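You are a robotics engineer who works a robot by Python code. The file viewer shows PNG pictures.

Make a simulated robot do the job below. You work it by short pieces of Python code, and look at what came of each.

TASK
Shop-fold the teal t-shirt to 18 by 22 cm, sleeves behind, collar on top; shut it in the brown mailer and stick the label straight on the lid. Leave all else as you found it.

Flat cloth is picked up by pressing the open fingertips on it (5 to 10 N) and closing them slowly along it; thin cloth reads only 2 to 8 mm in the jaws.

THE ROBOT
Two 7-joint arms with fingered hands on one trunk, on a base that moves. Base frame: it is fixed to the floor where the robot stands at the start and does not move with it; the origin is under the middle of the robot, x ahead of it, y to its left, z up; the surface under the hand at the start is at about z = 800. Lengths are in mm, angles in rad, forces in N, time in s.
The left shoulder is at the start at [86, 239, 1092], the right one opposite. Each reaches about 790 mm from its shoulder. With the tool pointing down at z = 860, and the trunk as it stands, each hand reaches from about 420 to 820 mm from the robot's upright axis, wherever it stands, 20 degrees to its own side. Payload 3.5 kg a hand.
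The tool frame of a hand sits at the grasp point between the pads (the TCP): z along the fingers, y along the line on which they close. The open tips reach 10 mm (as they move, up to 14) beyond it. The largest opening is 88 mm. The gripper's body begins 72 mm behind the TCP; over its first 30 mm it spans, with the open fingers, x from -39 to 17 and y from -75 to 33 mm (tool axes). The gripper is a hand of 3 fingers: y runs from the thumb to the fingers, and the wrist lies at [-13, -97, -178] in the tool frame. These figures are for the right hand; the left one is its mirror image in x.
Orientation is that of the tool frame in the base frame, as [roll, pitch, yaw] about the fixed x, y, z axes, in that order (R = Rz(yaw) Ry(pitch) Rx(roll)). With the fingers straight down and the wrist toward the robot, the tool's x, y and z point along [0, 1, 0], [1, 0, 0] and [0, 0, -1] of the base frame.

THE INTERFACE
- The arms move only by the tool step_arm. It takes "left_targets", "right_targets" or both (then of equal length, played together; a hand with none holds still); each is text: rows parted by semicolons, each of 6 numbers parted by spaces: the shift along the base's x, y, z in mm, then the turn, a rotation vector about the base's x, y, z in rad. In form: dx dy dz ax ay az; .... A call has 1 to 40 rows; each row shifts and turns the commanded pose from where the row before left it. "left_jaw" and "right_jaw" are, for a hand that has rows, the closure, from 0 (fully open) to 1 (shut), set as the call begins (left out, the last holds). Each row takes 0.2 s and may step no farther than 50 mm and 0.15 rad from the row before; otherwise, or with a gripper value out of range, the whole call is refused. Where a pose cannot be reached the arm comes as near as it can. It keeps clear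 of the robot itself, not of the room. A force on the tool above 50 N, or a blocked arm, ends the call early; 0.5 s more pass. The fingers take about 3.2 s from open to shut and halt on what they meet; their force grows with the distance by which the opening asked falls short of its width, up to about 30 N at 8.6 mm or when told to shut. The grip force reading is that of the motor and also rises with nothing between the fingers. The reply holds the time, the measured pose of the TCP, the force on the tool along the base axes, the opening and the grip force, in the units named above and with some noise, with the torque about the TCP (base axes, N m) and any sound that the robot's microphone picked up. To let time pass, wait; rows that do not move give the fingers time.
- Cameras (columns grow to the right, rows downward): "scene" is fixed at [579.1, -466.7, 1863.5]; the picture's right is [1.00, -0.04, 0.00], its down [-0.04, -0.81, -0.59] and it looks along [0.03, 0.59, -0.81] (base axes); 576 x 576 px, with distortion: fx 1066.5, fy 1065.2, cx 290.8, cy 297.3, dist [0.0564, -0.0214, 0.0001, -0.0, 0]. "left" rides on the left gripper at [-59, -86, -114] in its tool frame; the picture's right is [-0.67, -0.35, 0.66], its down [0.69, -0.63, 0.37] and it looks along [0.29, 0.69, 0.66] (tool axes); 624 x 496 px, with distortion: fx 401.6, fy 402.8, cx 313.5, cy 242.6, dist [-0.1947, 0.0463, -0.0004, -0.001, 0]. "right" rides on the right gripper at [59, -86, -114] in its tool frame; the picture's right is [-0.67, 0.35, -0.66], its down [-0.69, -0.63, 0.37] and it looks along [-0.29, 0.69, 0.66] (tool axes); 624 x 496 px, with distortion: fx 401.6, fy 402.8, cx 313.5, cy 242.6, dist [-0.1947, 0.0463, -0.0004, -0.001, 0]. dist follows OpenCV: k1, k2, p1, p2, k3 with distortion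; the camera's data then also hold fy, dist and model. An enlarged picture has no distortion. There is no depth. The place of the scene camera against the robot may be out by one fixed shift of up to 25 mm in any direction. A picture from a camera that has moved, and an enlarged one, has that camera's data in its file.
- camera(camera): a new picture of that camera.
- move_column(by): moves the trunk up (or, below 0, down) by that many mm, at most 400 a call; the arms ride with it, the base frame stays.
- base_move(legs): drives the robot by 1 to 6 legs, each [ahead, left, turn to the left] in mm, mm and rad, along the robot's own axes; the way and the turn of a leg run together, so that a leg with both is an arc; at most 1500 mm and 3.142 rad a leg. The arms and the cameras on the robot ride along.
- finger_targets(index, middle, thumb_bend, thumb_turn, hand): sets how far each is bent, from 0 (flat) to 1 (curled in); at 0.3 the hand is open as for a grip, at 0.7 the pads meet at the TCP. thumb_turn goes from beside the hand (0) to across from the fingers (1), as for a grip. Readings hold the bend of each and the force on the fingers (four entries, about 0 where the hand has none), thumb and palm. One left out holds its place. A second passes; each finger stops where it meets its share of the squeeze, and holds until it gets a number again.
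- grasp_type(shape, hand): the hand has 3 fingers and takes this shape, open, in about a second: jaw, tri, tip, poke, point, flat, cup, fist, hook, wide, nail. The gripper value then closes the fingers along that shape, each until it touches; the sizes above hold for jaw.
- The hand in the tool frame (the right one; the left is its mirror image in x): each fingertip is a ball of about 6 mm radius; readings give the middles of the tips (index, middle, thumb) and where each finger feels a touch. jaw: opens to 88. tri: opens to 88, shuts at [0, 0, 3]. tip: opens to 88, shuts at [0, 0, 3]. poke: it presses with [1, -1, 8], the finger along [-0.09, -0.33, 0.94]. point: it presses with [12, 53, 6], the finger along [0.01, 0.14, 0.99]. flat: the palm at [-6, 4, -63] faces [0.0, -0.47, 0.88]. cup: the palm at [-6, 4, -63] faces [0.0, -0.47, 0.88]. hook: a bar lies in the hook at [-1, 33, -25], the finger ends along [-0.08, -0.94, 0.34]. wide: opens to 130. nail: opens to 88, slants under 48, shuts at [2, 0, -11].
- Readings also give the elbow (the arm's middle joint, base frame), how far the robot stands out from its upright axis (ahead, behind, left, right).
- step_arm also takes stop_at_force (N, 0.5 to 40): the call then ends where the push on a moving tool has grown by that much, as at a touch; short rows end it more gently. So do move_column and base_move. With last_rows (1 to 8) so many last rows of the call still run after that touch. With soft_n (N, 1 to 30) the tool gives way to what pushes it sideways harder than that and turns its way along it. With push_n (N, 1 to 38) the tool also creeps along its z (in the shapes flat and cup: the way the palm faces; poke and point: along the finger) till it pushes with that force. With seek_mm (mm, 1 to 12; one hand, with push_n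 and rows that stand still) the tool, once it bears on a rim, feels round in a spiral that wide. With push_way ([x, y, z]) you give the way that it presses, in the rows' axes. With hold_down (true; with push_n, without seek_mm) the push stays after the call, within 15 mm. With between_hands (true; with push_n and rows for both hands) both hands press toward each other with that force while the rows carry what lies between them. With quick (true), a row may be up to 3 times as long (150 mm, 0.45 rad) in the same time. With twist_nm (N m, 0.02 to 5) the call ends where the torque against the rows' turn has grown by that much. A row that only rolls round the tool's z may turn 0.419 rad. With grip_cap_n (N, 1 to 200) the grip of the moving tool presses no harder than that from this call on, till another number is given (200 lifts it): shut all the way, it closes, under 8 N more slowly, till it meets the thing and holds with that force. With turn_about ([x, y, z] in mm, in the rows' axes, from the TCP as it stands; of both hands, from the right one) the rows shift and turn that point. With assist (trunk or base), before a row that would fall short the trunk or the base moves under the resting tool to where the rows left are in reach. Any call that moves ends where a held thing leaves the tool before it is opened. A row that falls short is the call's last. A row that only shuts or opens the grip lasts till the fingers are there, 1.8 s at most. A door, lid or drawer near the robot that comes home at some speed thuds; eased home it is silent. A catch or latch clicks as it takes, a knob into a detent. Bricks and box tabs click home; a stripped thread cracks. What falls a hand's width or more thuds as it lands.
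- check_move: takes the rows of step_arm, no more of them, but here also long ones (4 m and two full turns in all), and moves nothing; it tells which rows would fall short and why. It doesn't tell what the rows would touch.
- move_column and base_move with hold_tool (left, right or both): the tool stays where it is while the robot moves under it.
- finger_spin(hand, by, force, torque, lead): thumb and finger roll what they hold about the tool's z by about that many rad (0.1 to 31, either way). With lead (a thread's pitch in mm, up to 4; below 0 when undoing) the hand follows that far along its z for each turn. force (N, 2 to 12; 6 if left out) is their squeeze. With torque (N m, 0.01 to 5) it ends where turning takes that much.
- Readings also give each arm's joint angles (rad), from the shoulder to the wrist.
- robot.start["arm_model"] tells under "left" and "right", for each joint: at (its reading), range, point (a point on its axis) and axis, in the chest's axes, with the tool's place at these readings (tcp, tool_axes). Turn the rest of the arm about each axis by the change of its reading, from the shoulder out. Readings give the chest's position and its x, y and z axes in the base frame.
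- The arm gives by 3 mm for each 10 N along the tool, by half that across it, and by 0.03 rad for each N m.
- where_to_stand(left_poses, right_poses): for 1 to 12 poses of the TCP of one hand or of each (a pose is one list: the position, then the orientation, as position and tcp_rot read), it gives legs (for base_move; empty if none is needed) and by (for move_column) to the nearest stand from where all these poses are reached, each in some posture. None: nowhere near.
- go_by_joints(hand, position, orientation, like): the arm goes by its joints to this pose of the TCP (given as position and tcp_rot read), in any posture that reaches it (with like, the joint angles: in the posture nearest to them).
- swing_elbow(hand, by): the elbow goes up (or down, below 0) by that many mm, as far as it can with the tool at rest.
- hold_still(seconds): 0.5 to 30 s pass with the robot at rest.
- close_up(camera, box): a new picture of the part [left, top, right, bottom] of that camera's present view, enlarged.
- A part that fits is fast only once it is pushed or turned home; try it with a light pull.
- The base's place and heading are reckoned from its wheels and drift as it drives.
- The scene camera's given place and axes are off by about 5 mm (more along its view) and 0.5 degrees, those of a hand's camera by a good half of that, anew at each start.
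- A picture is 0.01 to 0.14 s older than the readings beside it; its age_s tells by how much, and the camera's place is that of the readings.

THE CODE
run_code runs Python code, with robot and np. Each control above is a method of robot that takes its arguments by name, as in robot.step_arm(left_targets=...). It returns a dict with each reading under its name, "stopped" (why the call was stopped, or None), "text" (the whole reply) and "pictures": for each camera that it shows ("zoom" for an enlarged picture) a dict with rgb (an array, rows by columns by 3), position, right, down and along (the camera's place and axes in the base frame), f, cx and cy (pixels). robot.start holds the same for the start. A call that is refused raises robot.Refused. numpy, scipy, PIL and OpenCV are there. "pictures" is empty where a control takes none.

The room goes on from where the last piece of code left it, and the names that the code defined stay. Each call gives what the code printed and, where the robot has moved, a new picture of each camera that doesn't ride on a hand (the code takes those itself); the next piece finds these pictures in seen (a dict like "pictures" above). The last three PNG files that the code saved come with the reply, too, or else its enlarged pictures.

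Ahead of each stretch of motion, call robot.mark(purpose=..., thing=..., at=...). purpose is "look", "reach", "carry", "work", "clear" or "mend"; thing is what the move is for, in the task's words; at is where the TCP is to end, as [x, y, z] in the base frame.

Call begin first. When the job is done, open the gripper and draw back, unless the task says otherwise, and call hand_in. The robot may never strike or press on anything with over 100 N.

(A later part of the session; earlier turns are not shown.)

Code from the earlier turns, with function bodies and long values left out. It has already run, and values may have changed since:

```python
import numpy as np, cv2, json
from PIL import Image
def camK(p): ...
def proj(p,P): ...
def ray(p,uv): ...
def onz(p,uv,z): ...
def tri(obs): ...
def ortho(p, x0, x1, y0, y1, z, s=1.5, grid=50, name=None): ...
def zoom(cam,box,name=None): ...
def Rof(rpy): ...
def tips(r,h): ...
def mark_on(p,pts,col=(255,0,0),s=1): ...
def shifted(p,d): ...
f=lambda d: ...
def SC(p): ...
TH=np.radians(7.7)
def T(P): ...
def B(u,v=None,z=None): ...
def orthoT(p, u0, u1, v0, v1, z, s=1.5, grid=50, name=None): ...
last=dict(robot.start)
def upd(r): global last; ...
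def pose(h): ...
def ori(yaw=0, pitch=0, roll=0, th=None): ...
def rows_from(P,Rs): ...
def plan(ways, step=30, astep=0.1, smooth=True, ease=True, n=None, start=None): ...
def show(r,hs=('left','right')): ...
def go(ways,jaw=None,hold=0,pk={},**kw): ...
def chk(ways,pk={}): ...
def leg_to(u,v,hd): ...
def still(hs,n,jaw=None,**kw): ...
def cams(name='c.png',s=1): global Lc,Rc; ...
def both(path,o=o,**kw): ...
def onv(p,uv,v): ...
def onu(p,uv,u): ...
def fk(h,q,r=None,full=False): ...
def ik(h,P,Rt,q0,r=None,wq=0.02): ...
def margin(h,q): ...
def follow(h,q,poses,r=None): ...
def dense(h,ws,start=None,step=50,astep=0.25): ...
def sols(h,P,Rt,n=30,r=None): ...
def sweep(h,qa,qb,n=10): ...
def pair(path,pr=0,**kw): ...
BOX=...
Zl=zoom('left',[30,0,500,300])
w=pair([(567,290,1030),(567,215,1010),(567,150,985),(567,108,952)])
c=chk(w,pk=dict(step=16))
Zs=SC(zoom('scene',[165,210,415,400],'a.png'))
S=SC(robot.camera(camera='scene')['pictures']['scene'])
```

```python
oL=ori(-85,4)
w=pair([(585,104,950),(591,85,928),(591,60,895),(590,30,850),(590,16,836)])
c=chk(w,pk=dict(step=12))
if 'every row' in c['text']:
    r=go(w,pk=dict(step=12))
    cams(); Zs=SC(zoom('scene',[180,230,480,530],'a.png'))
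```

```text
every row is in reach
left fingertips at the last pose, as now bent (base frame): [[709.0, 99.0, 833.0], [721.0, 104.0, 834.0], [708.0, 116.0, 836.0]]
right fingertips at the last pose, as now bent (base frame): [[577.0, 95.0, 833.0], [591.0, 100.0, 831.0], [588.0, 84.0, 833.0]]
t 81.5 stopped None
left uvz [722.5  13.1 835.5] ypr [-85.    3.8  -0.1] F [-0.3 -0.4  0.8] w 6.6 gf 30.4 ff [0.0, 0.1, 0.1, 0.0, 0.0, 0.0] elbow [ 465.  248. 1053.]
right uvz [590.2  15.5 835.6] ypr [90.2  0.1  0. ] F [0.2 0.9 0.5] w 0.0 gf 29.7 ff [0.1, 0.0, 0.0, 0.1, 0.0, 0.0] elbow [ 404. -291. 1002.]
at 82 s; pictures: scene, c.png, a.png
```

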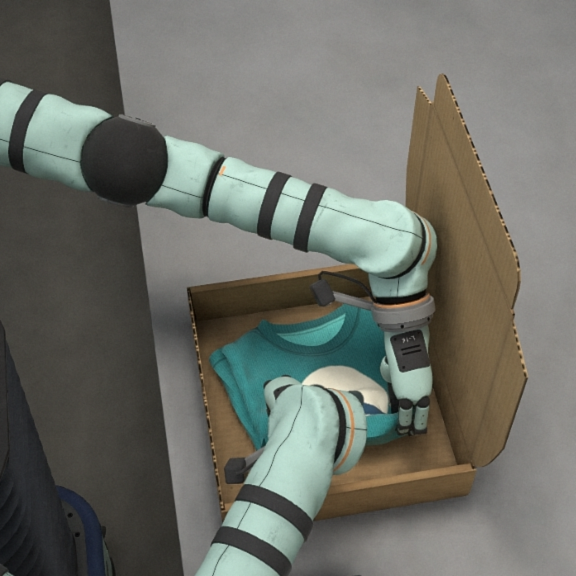

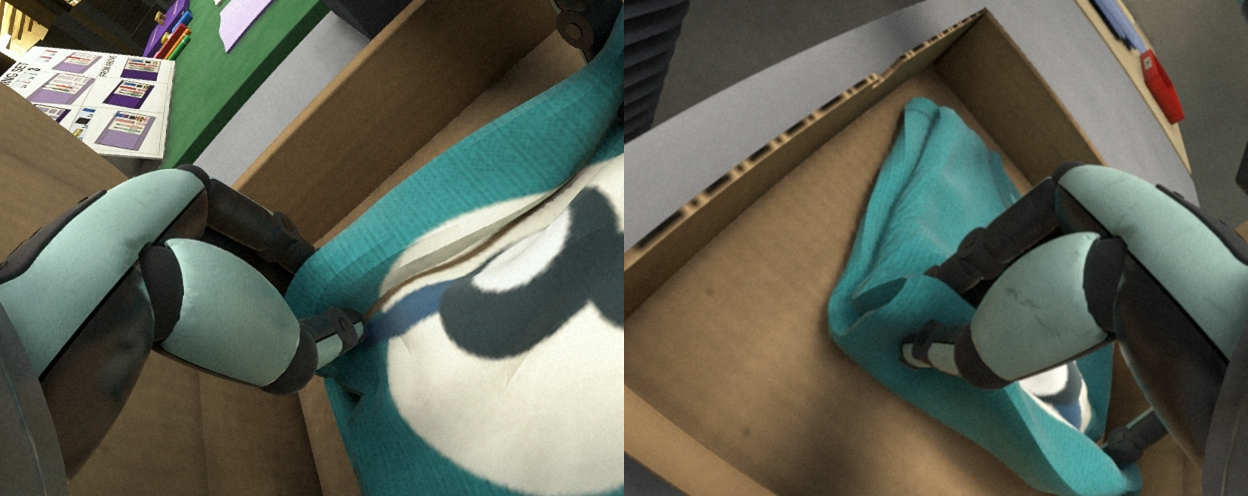

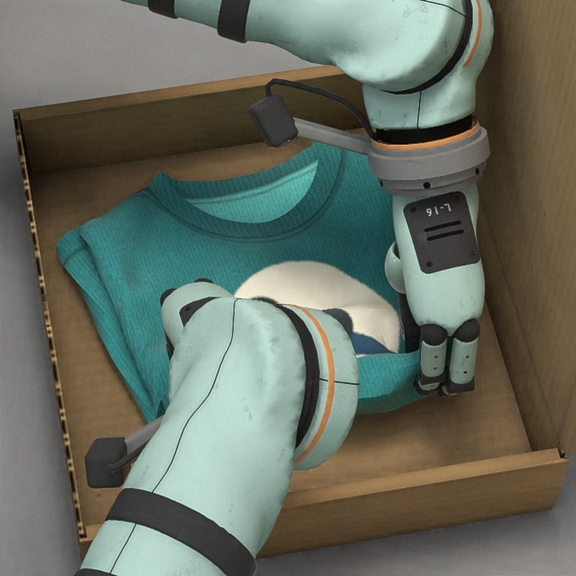

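```python
print(T(onz(Zs,[(57,246),(80,228),(160,173),(316,143),(375,152),(100,335),(148,420),(400,412),(470,388)],812)).round(0))
Zr=zoom('right',[170,60,420,360],'b.png')
a=orthoT(Zs,500,800,-80,240,814,2,grid=20); b=orthoT(Rc,500,800,-80,240,814,2,grid=20)
Image.fromarray(np.hstack([a,b])).save('a.png')
```

```text
[[531. 152. 812.]
 [546. 162. 812.]
 [601. 194. 812.]
 [701. 199. 812.]
 [736. 186. 812.]
 [547.  85. 812.]
 [566.  25. 812.]
 [709.   4. 812.]
 [753.  12. 812.]]
at 82 s; pictures: b.png, a.png
```

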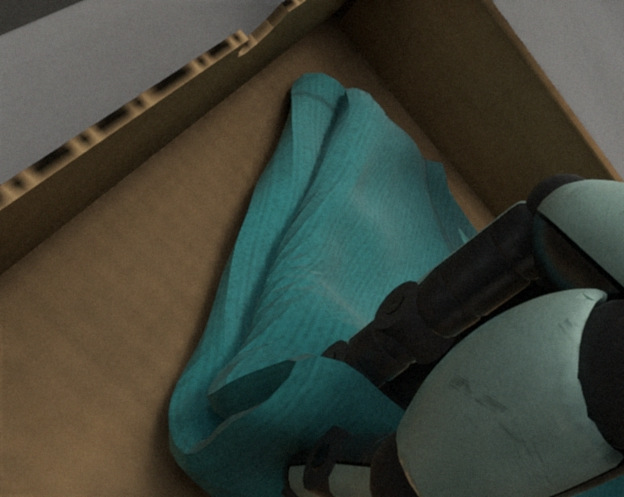

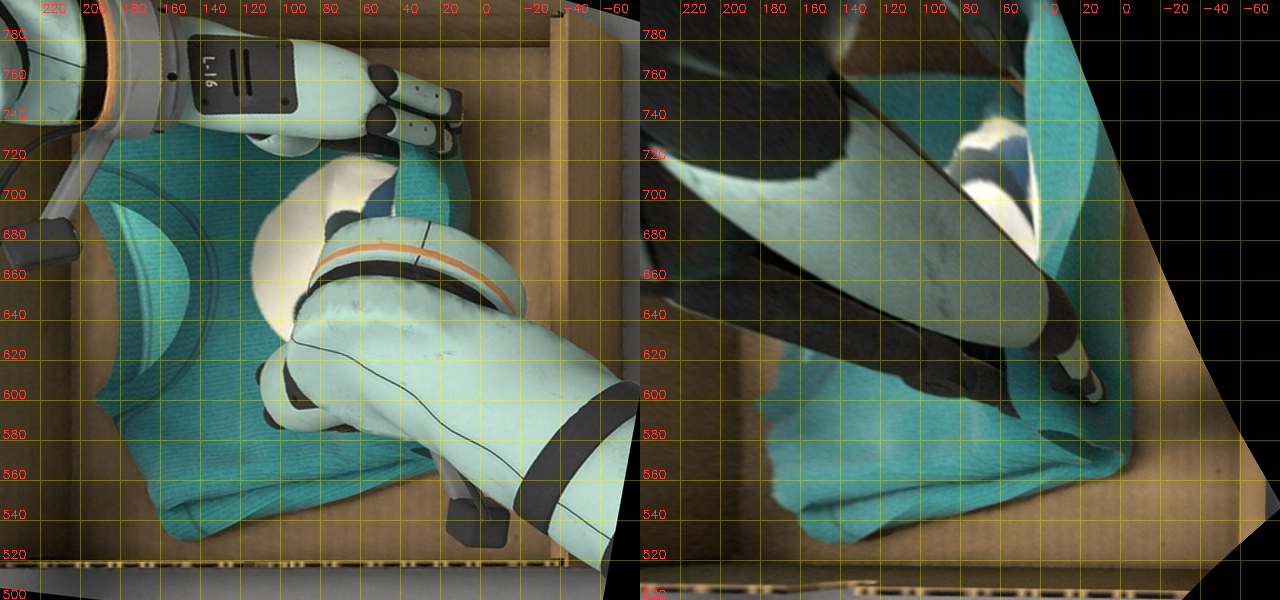

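```python
zoom('scene',[200,310,300,410],'a.png'); zoom('left',[260,300,480,496],'b.png'); zoom('right',[180,220,340,400],'c.png')
print(T(onz(Lc,[(362,496),(335,420),(325,385)],810)).round(0))
```

```text
[[750.  70. 810.]
 [752.  38. 810.]
 [752.  21. 810.]]
at 82 s; pictures: a.png, b.png, c.png
```

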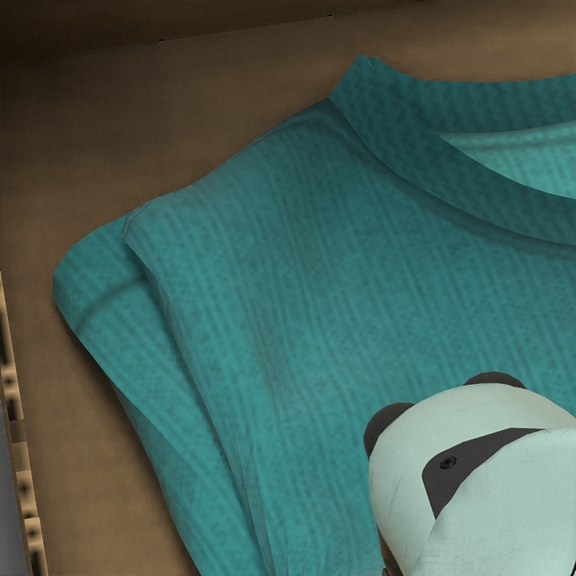

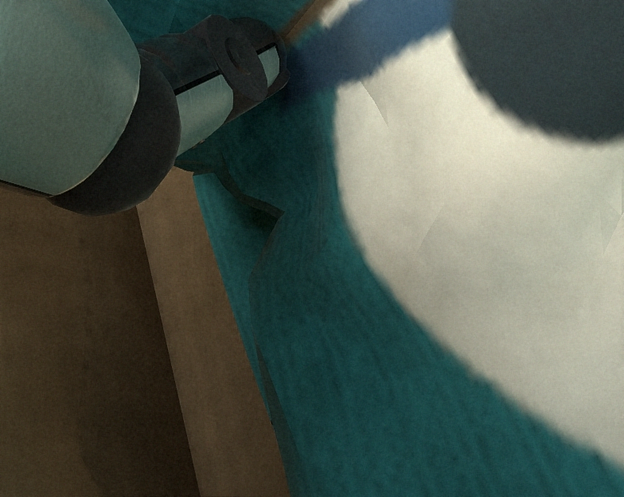

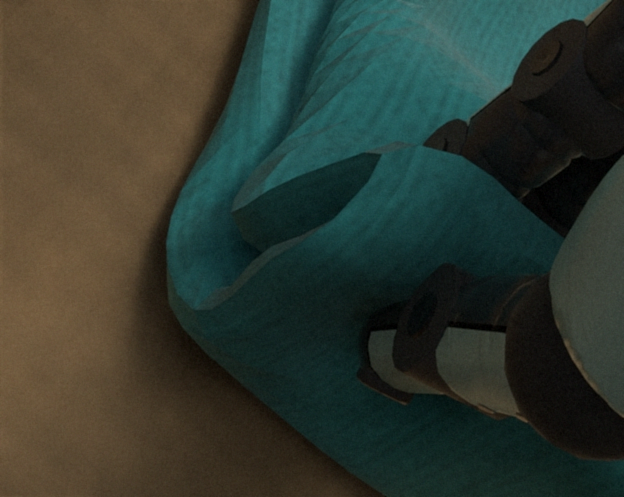

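```python
robot.mark(purpose='carry',thing='teal t-shirt',at=list(B(594,13,828)))
oL=ori(-89,6); oR=ori(86)
w={'left':[(B(724,0,829),oL)],'right':[(B(594,13,828),oR)]}
c=chk(w,pk=dict(n=5))
if 'every row' in c['text']:
    r=go(w,pk=dict(n=5))
    cams(); Zs=SC(zoom('scene',[180,230,480,530],'a.png'))
```

```text
left hand would fall short: row 2, 3 (row 2: the arm is stretched; short by 4.0 mm and 0.017 rad; the last pose is in reach with the trunk moved by -100.0 mm; with assist the robot looks for a place from which the rows are in reach)
left fingertips at the last pose, as now bent (base frame): [[711.0, 86.0, 827.0], [724.0, 90.0, 827.0], [712.0, 103.0, 829.0]]
right fingertips at the last pose, as now bent (base frame): [[581.0, 94.0, 825.0], [596.0, 98.0, 823.0], [591.0, 81.0, 825.0]]
at 82 s; pictures: scene
```

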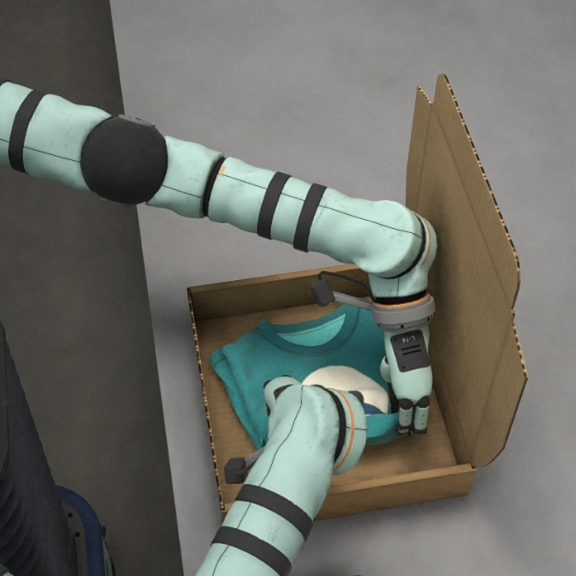

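```python
oL=ori(-89,7,7); oR=ori(86)
w={'left':[(B(724,0,829),oL)],'right':[(B(594,13,828),oR)]}
c=chk(w,pk=dict(n=5))
if 'every row' in c['text']:
    r=go(w,pk=dict(n=5))
    cams(); Zs=SC(zoom('scene',[180,230,480,530],'a.png'))
```

```text
every row is in reach
left fingertips at the last pose, as now bent (base frame): [[712.0, 86.0, 827.0], [724.0, 90.0, 828.0], [712.0, 103.0, 829.0]]
right fingertips at the last pose, as now bent (base frame): [[581.0, 94.0, 825.0], [596.0, 98.0, 823.0], [591.0, 81.0, 825.0]]
t 83.5 stopped None
left uvz [721.8   1.8 830.2] ypr [-88.9   7.1   6.7] F [ 0.8 -0.8  1.2] w 6.4 gf 29.4 ff [0.2, 0.1, 0.0, 0.1, 0.0, 0.0] elbow [ 469.  282. 1015.]
right uvz [593.9  12.6 828.6] ypr [86.2  0.  -0.1] F [-1.1  1.4  1.4] w 0.0 gf 29.9 ff [0.0, 0.1, 0.1, 0.1, 0.1, 0.1] elbow [ 400. -293.  998.]
at 84 s; pictures: scene, c.png, a.png
```

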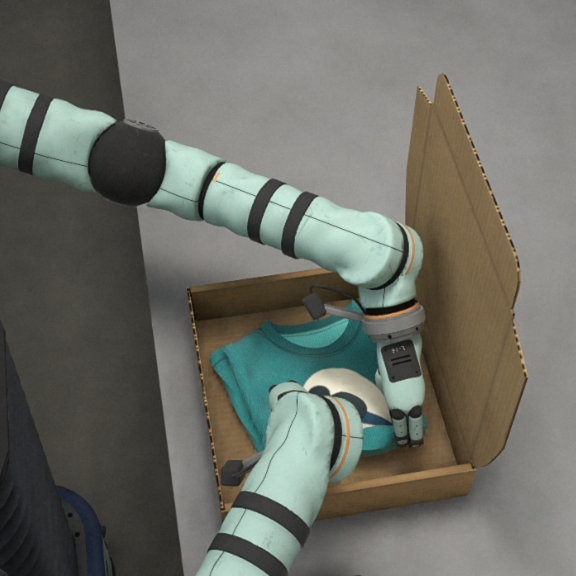

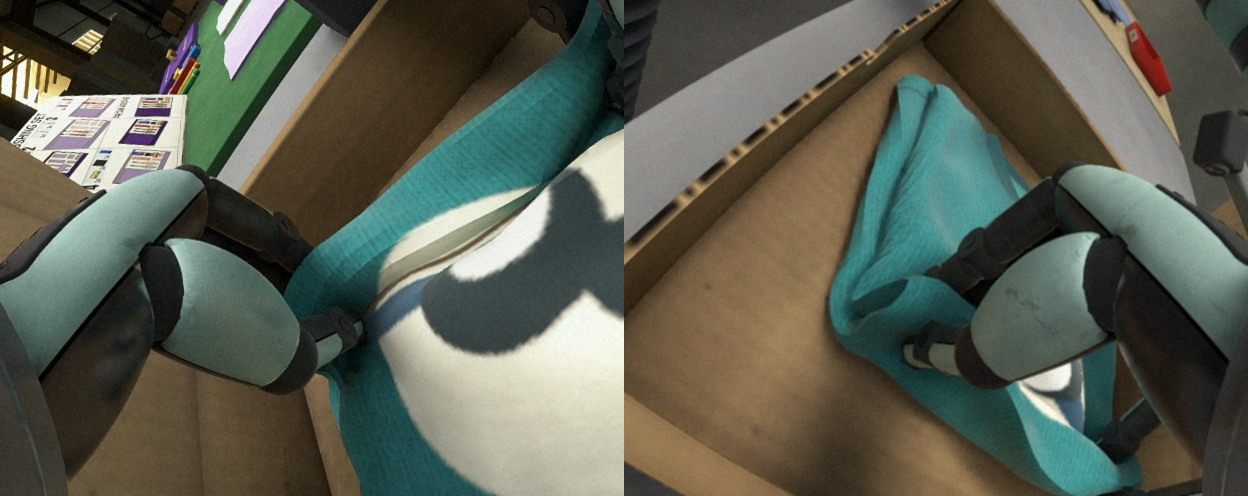

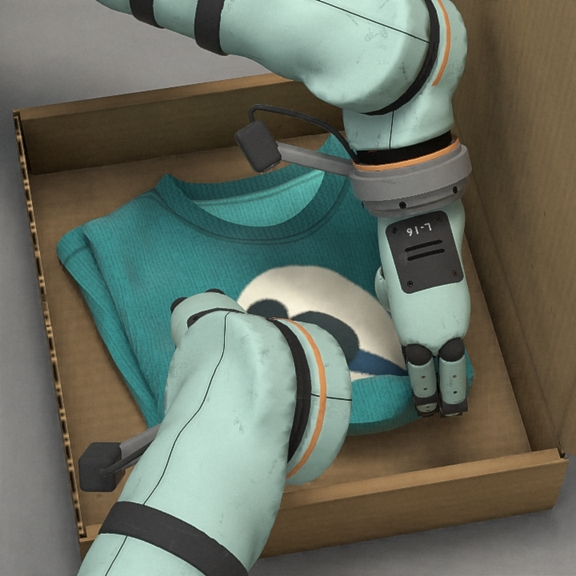

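```python
robot.mark(purpose='clear',thing='teal t-shirt',at=list(B(590,20,930)))
r=go({'left':[(B(722,1,838),oL)],'right':[(B(594,6,836),oR)]},jaw={'left':0.6,'right':0.6},pk=dict(n=7,ease=False))
w={'left':[(B(716,8,880),oL),(B(660,120,960),ori(-65,0,3)),(B(600,290,990),ori(-40))],'right':[(B(594,8,880),oR),(B(585,30,925),ori(55)),(B(575,70,940),ori(15))]}
c=chk(w,pk=dict(step=30,astep=0.12))
if 'every row' in c['text']:
    r=go(w,pk=dict(step=30,astep=0.12),jaw={'left':0.3,'right':0.0})
cams(); Zs=SC(zoom('scene',[180,230,480,530],'b.png'))
a=orthoT(Zs,500,800,-80,240,814,2,grid=20); b=orthoT(Lc,500,800,-80,240,814,2,grid=20)
Image.fromarray(np.hstack([a,b])).save('a.png')
```

```text
t 85.2 stopped None
left uvz [721.8   0.9 837.2] ypr [-89.5   7.2   7.1] F [ 1.6 -1.3 -2.5] w 36.8 gf 0.0 ff [0.0, 0.0, 0.0, 0.0, 0.1, 0.0] elbow [ 470.  283. 1016.]
right uvz [593.7   7.  835.3] ypr [85.9  0.1  0.4] F [-0.7  1.2 -0.1] w 35.6 gf 0.0 ff [0.0, 0.0, 0.0, 0.0, 0.0, 0.0] elbow [ 399. -298. 1003.]
every row is in reach
left fingertips at the last pose, as now bent (base frame): [[574.0, 351.0, 987.0], [581.0, 363.0, 987.0], [536.0, 381.0, 988.0]]
right fingertips at the last pose, as now bent (base frame): [[580.0, 161.0, 937.0], [586.0, 148.0, 937.0], [538.0, 137.0, 937.0]]
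t 89.2 stopped None
left uvz [600.4 290.6 990.2] ypr [-40.1  -0.1   0.1] F [ 2.2 -2.3 -0.6] w 60.4 gf 0.0 ff [0.0, 0.0, 0.0, 0.1, 0.0, 0.1] elbow [ 394.  599. 1082.]
right uvz [574.9  71.  940.4] ypr [15.2 -0.3 -0.2] F [-0.2  0.1  0.5] w 80.4 gf 0.0 ff [0.1, 0.1, 0.0, 0.0, 0.0, 0.0] elbow [ 453. -252. 1107.]
at 90 s; pictures: scene, c.png, b.png, a.png
```

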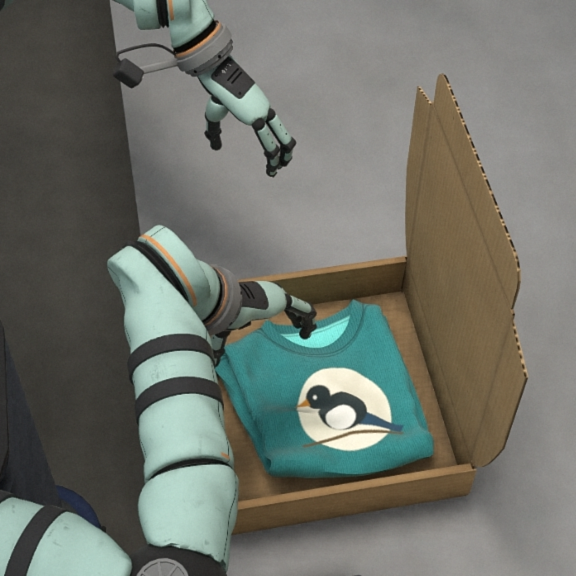

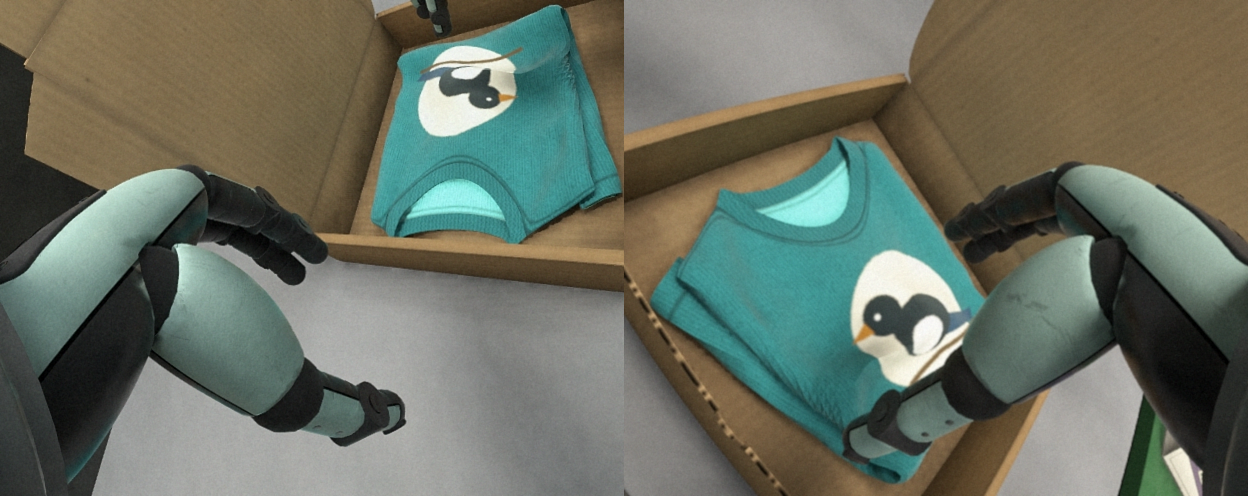

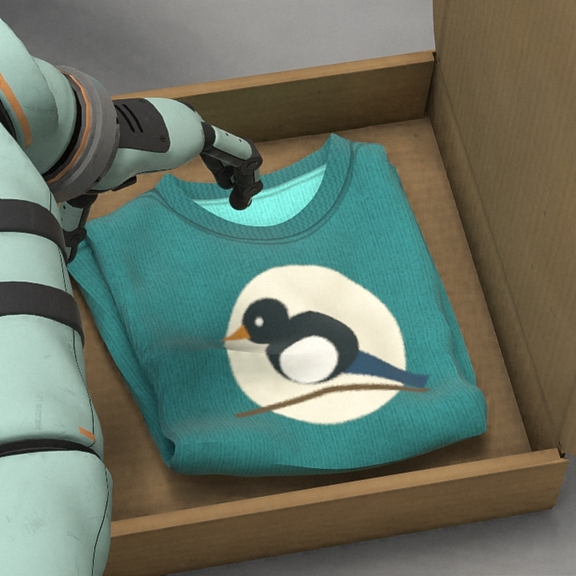

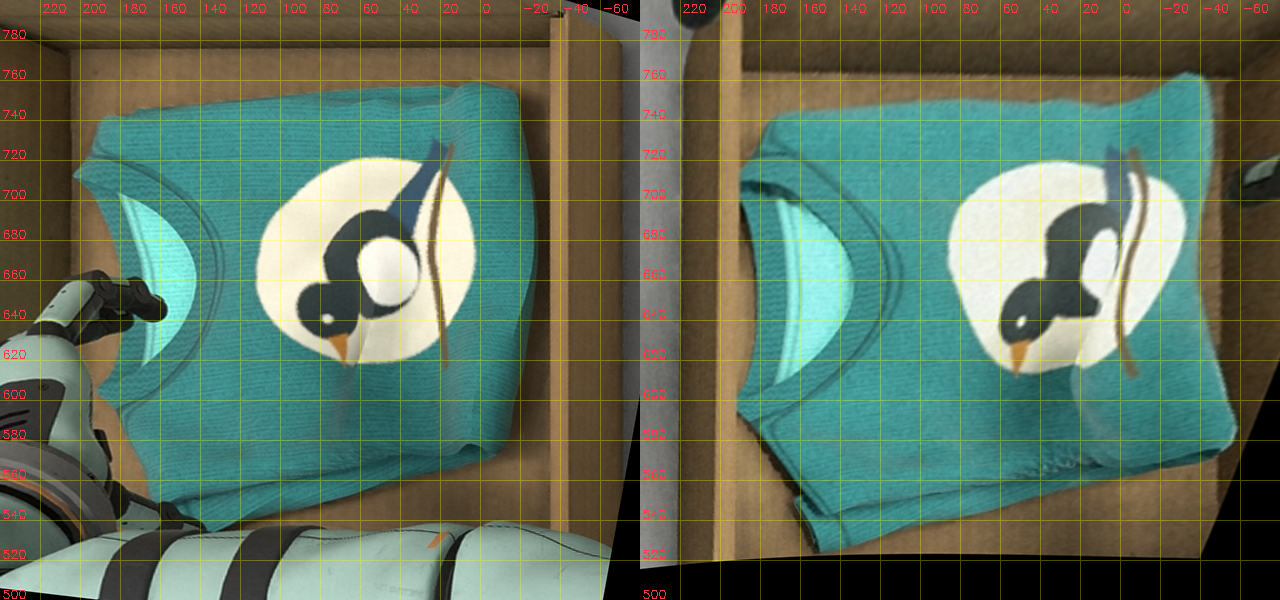

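```python
print('front wall top',T(onz(Rc,[(0,272),(60,360),(115,440),(155,494)],860)).round(1))
print('left rim outer/inner',T(onz(Rc,[(0,128),(277,74),(0,150),(280,83)],860)).round(1))
print('hem edge',T(onz(Rc,[(27,302),(45,325),(100,370),(150,405),(215,455)],808)).round(1))
print('collar edge',T(onz(Rc,[(52,275),(75,298),(130,350),(200,420)],820)).round(1))
print('L rim',T(onz(Lc,[(330,245),(623,265),(335,234),(623,252)],860)).round(1))
zoom('right',[0,180,300,496],'a.png'); zoom('left',[480,0,624,240],'b.png')
```

```text
front wall top [[515.2 155.6 860. ]
 [515.8 109.6 860. ]
 [513.8  67.3 860. ]
 [511.8  36.6 860. ]]
left rim outer/inner [[548.6 221.4 860. ]
 [777.2 214.  860. ]
 [543.2 209.9 860. ]
 [773.1 204.8 860. ]]
hem edge [[528.9 147.1 808. ]
 [530.1 131.1 808. ]
 [540.7  93.1 808. ]
 [551.7  58.8 808. ]
 [563.7   7.1 808. ]]
collar edge [[545.5 151.2 820. ]
 [549.2 133.9 820. ]
 [558.   92.6 820. ]
 [566.1  34.1 820. ]]
L rim [[740.1 217.9 860. ]
 [516.2 218.8 860. ]
 [738.  207.4 860. ]
 [516.8 211.2 860. ]]
at 92 s; pictures: a.png, b.png
```

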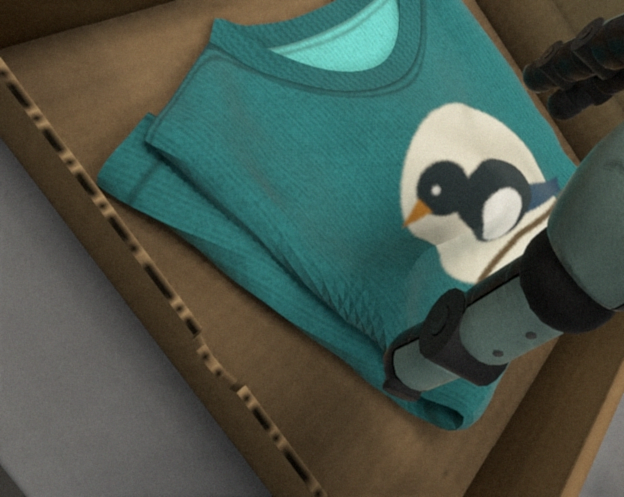

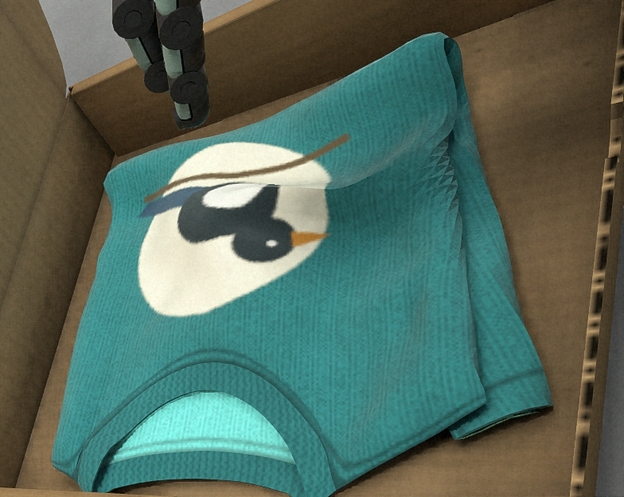

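```python
robot.mark(purpose='mend',thing='teal t-shirt',at=list(B(584,147,819)))
oT=ori(8,5)
w={'right':[(B(584,135,885),oT),(B(584.5,147,850),oT),(B(584.5,147,819),oT)]}
c=chk(w,pk=dict(step=18))
if 'every row' in c['text']:
    r=go(w,pk=dict(step=18),hold=1)
    print(T(tips(r,'right')).round(1))
    cams(); zoom('left',[480,60,624,240],'b.png'); zoom('right',[100,300,400,496],'a.png')
```

```text
every row is in reach
right fingertips at the last pose, as now bent (base frame): [[605.0, 241.0, 821.0], [610.0, 228.0, 820.0], [511.0, 210.0, 813.0]]
t 95.2 stopped None
right uvz [584.1 146.1 818.7] ypr [ 8.1  5.1 -0.2] F [1.4 0.9 1.8] w 86.0 gf 0.0 ff [0.1, 0.0, 0.0, 0.0, 0.0, 0.0] elbow [ 476. -168. 1022.]
[[632.3 158.  820.8]
 [634.9 144.7 820.5]
 [533.1 139.1 813.2]]
at 95 s; pictures: scene, c.png, b.png, a.png
```

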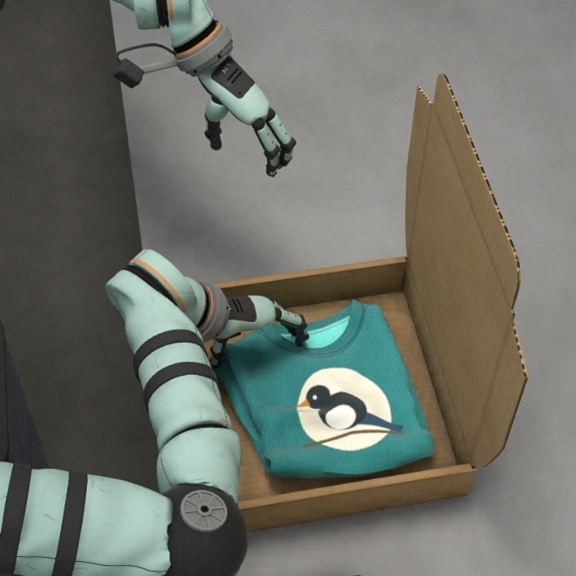

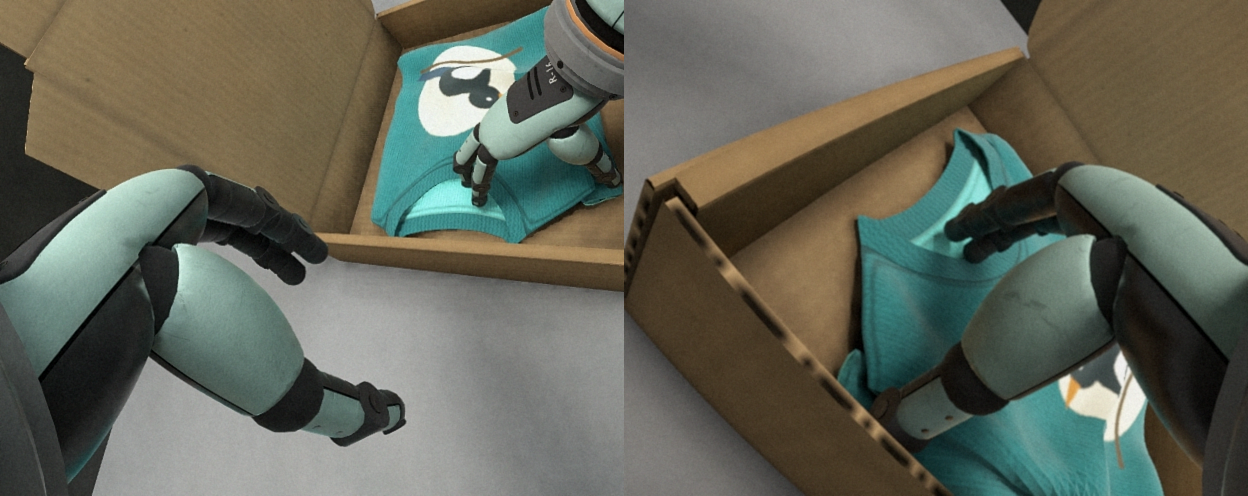

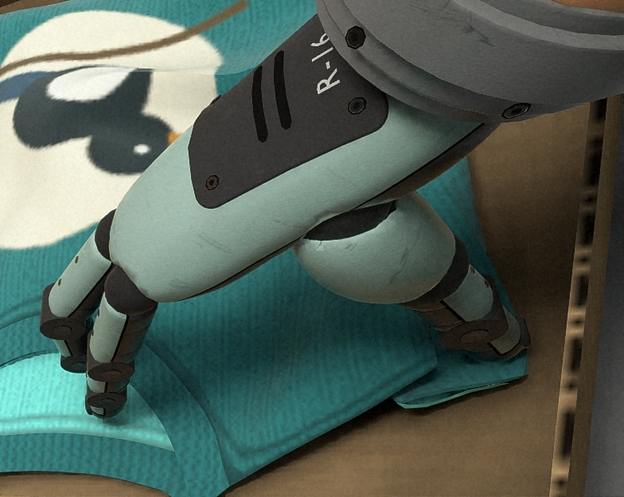

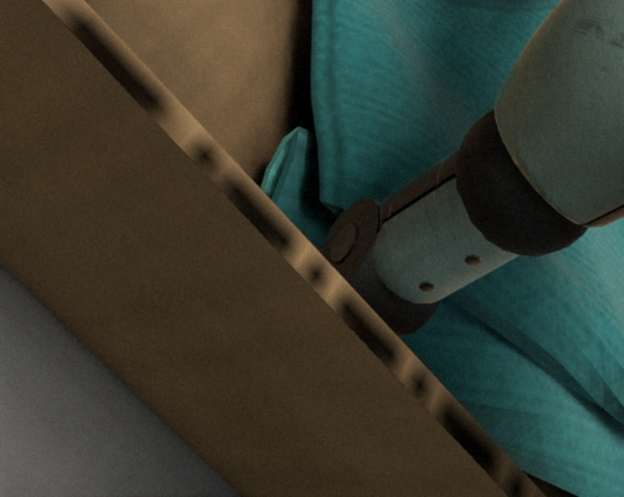

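```python
r=upd(robot.finger_targets(hand='right',thumb_bend=0.68)); show(r,('right',)); print(T(tips(r,'right')).round(1), r['right_bend'])
cams(); zoom('left',[480,60,624,240],'b.png'); zoom('right',[130,230,400,460],'a.png')
```

```text
t 96.2 stopped None
right uvz [583.9 146.1 818.4] ypr [ 8.1  5.2 -0.2] F [1.1 0.7 0.8] w 43.8 gf 0.1 ff [0.1, 0.0, 0.0, 0.0, 0.0, 0.0] elbow [ 476. -168. 1022.]
[[632.1 158.  820.6]
 [634.7 144.6 820.3]
 [573.8 149.7 814. ]] [0.31, 0.3, 0.68, 0.98]
at 97 s; pictures: scene, c.png, b.png, a.png
```

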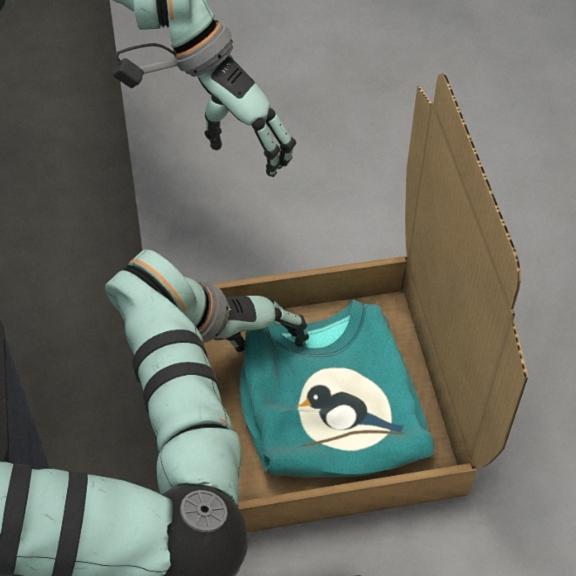

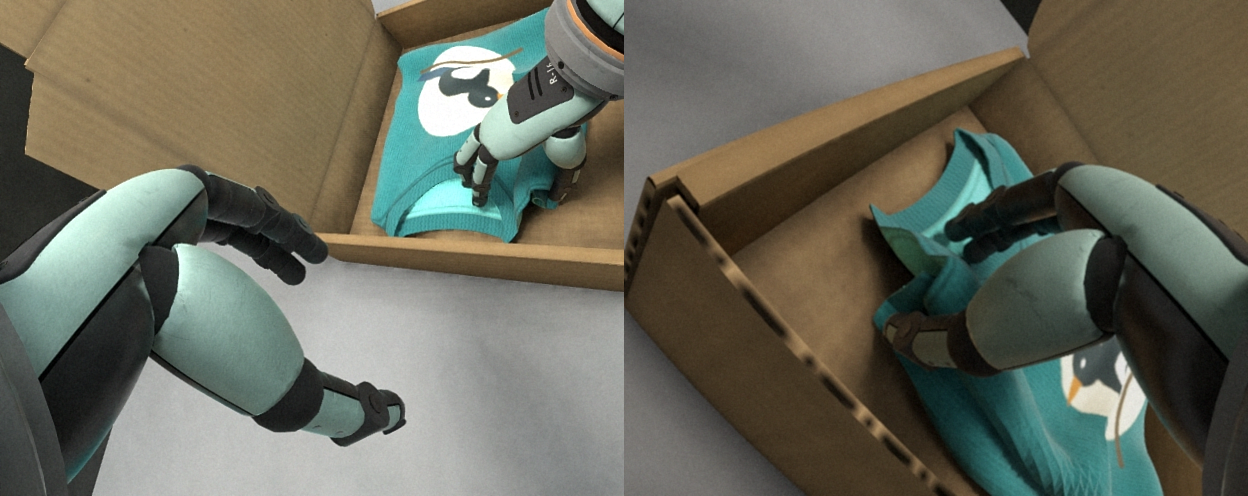

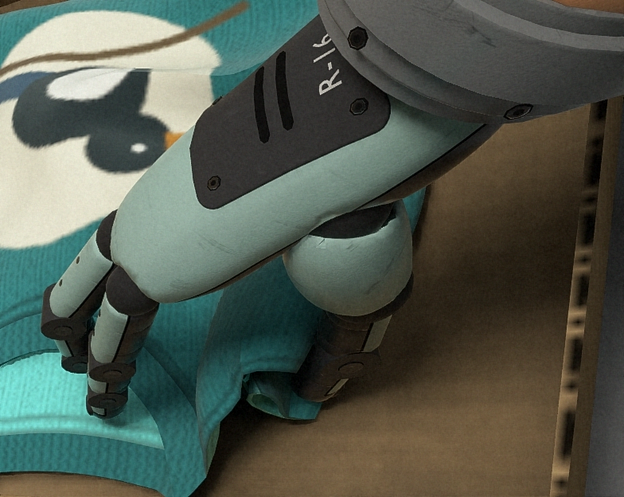

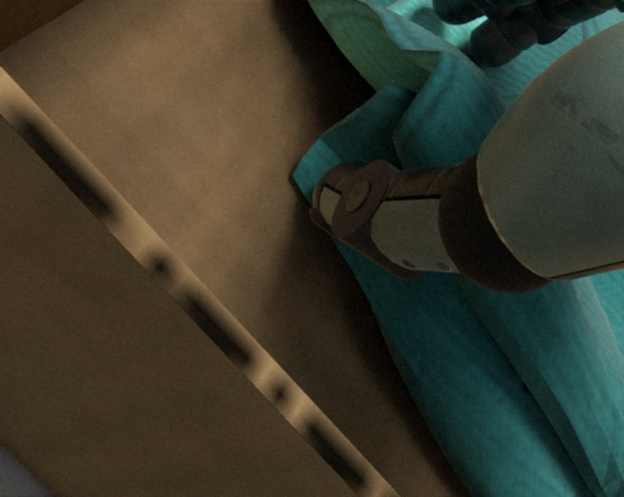

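```python
w={'right':[(B(583,146,832),oT),(B(578,138,870),oT),(B(572,110,915),ori(12,2))]}
r=go(w,pk=dict(step=14),hold=2)
cams(); Zl=zoom('left',[350,0,624,260],'b.png')
a=orthoT(Rc,500,800,-80,240,814,2,grid=20); b=orthoT(Lc,500,800,-80,240,814,2,grid=20)
Image.fromarray(np.hstack([a,b])).save('a.png')
```

```text
t 98.2 stopped stopped in row 3 (right hand): the held thing left the tool; the commanded pose is now the measured one
right uvz [582.2 145.2 839.9] ypr [8.1 4.7 0. ] F [ 0.4  2.  -1.5] w 43.8 gf 0.0 ff [0.1, 0.0, 0.1, 0.0, 0.1, 0.1] elbow [ 478. -171. 1035.]
at 98 s; pictures: scene, c.png, b.png, a.png
```

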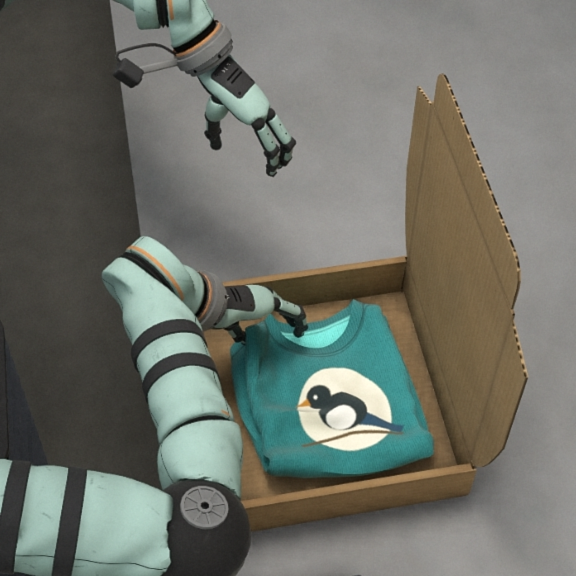

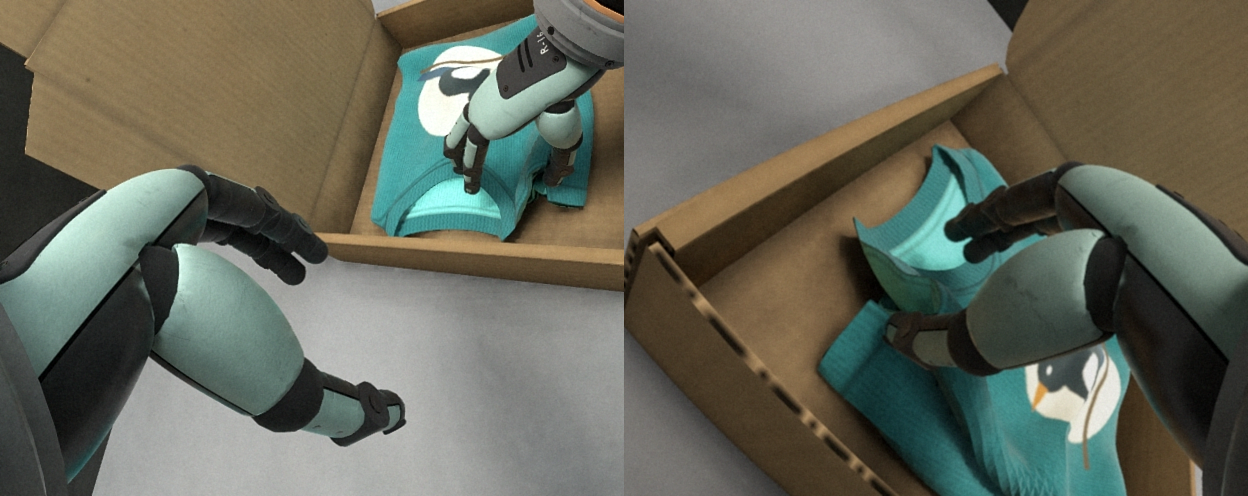

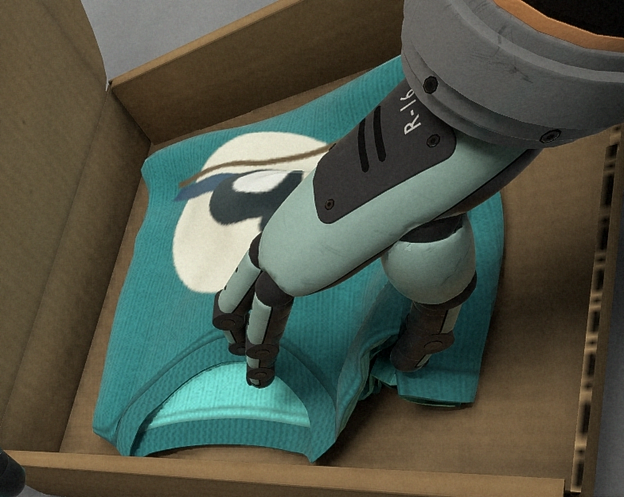

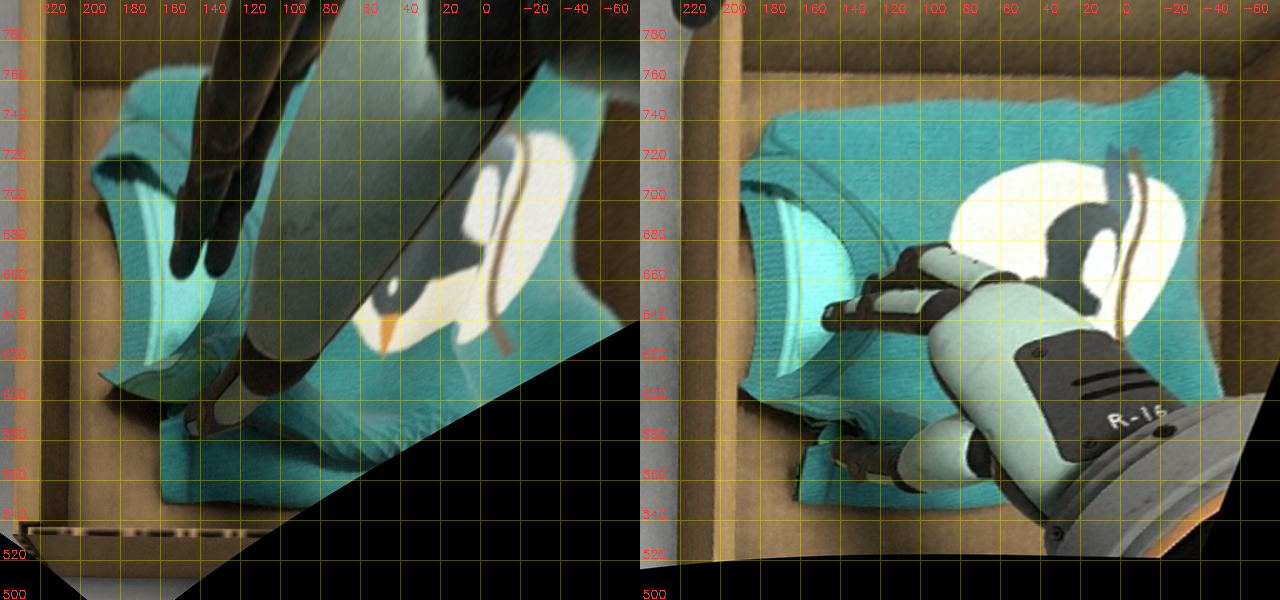

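```python
w={'right':[(B(574,140,868),oT),(B(566,100,920),ori(12,2))]}
r=go(w,pk=dict(step=18),hold=2,jaw={'right':0.0})
cams(); Zl=zoom('left',[350,0,624,260],'b.png')
a=orthoT(Rc,500,800,-80,240,814,2,grid=20); b=orthoT(Lc,500,800,-80,240,814,2,grid=20)
Image.fromarray(np.hstack([a,b])).save('a.png')
```

```text
t 100.2 stopped None
right uvz [565.9  99.9 920.2] ypr [11.8  2.3  0.1] F [ 0.4  2.3 -0.4] w 81.6 gf 0.0 ff [0.1, 0.0, 0.1, 0.0, 0.0, 0.1] elbow [ 469. -222. 1091.]
at 101 s; pictures: scene, c.png, b.png, a.png
```

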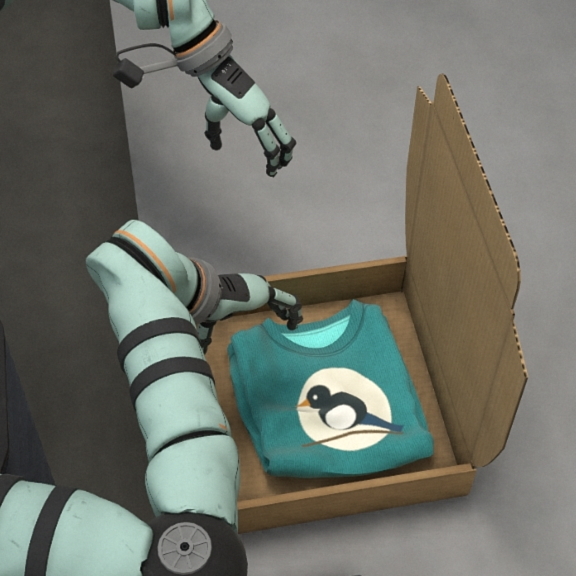

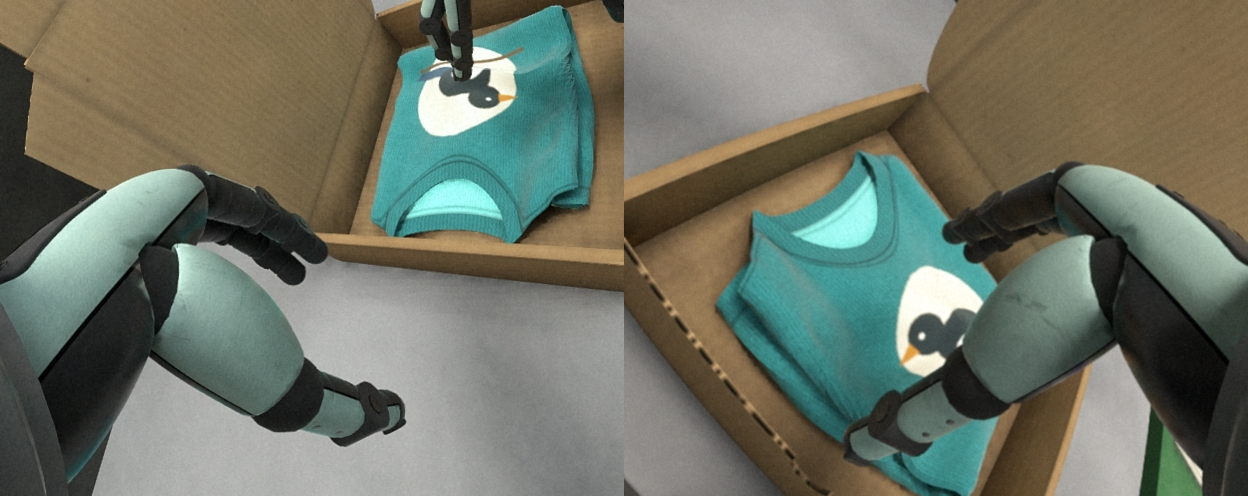

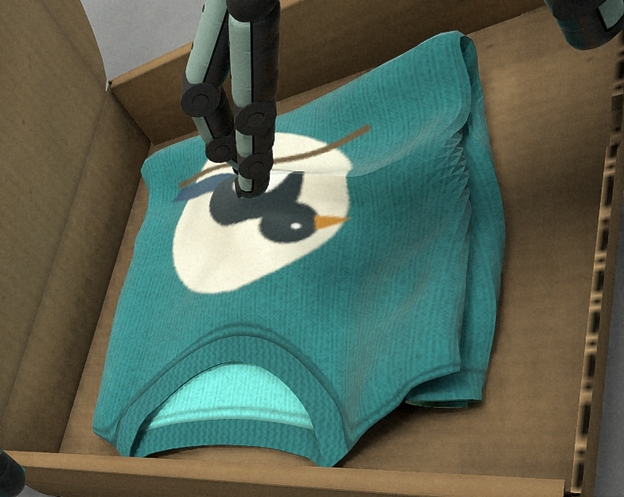

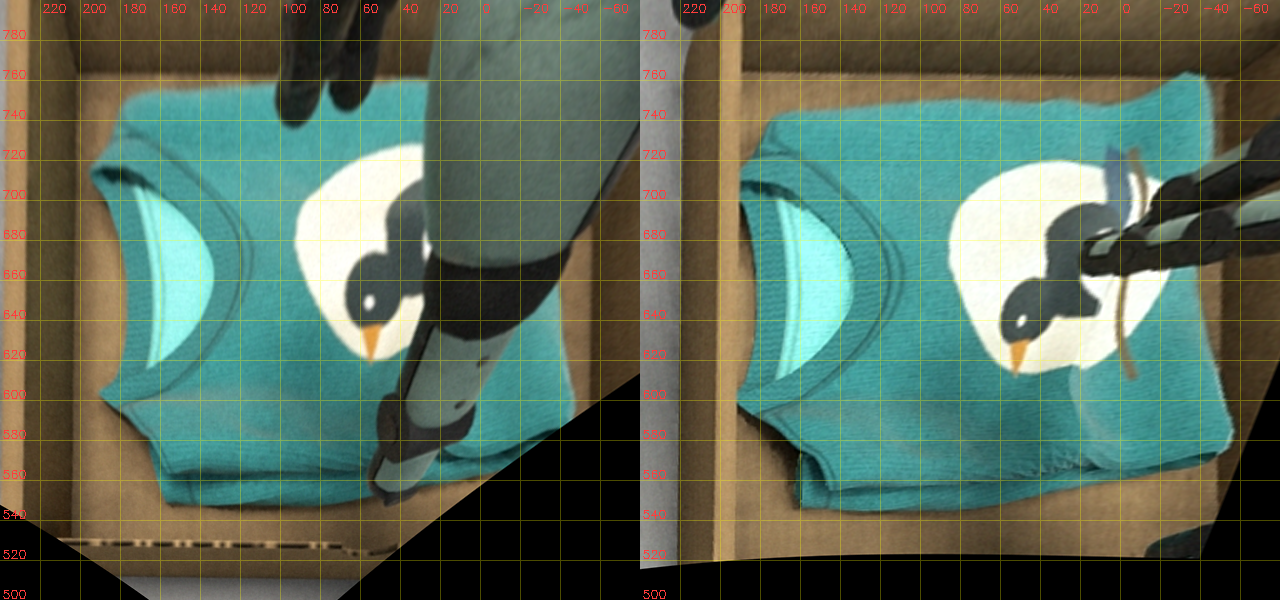

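```python
robot.mark(purpose='mend',thing='teal t-shirt',at=list(B(601,118,819)))
oT=ori(5,5)
r=go({'right':[(B(597,116,865),oT),(B(601,118,843),oT),(B(601,118,819),oT)]},pk=dict(step=18),hold=1)
print(T(tips(r,'right')).round(1))
zoom('left',[480,60,624,240],'c.png')
r=upd(robot.finger_targets(hand='right',thumb_bend=0.62)); print(T(tips(r,'right')).round(1))
r=go({'right':[(B(600,118,845),oT),(B(592,110,880),oT),(B(570,60,935),ori(15,2))]},pk=dict(step=22,ease=False),hold=2,jaw={'right':0.0})
Lc=robot.camera(camera='left')['pictures']['left']; Rc=robot.camera(camera='right')['pictures']['right']
Zl=zoom('left',[350,0,624,260],'b.png')
a=orthoT(Rc,500,800,-80,240,814,2,grid=20); b=orthoT(Lc,500,800,-80,240,814,2,grid=20)
Image.fromarray(np.hstack([a,b])).save('a.png')
```

```text
t 103.2 stopped None
right uvz [601.1 117.7 818.5] ypr [ 5.3  4.6 -0.2] F [1.9 1.5 2.5] w 81.6 gf 0.1 ff [0.0, 0.0, 0.0, 0.0, 0.0, 0.1] elbow [ 469. -191. 1020.]
[[647.7 127.8 819.6]
 [651.7 113.8 819.9]
 [550.8 113.2 813.2]]
[[647.7 127.7 819.7]
 [651.7 113.7 820. ]
 [583.4 121.2 815.5]]
t 106.5 stopped None
right uvz [569.8  60.1 935. ] ypr [14.7  1.8  0. ] F [ 1.6  1.8 -1.2] w 85.6 gf 0.1 ff [0.0, 0.0, 0.0, 0.0, 0.1, 0.1] elbow [ 445. -265. 1100.]
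at 107 s; pictures: scene, c.png, b.png, a.png
```

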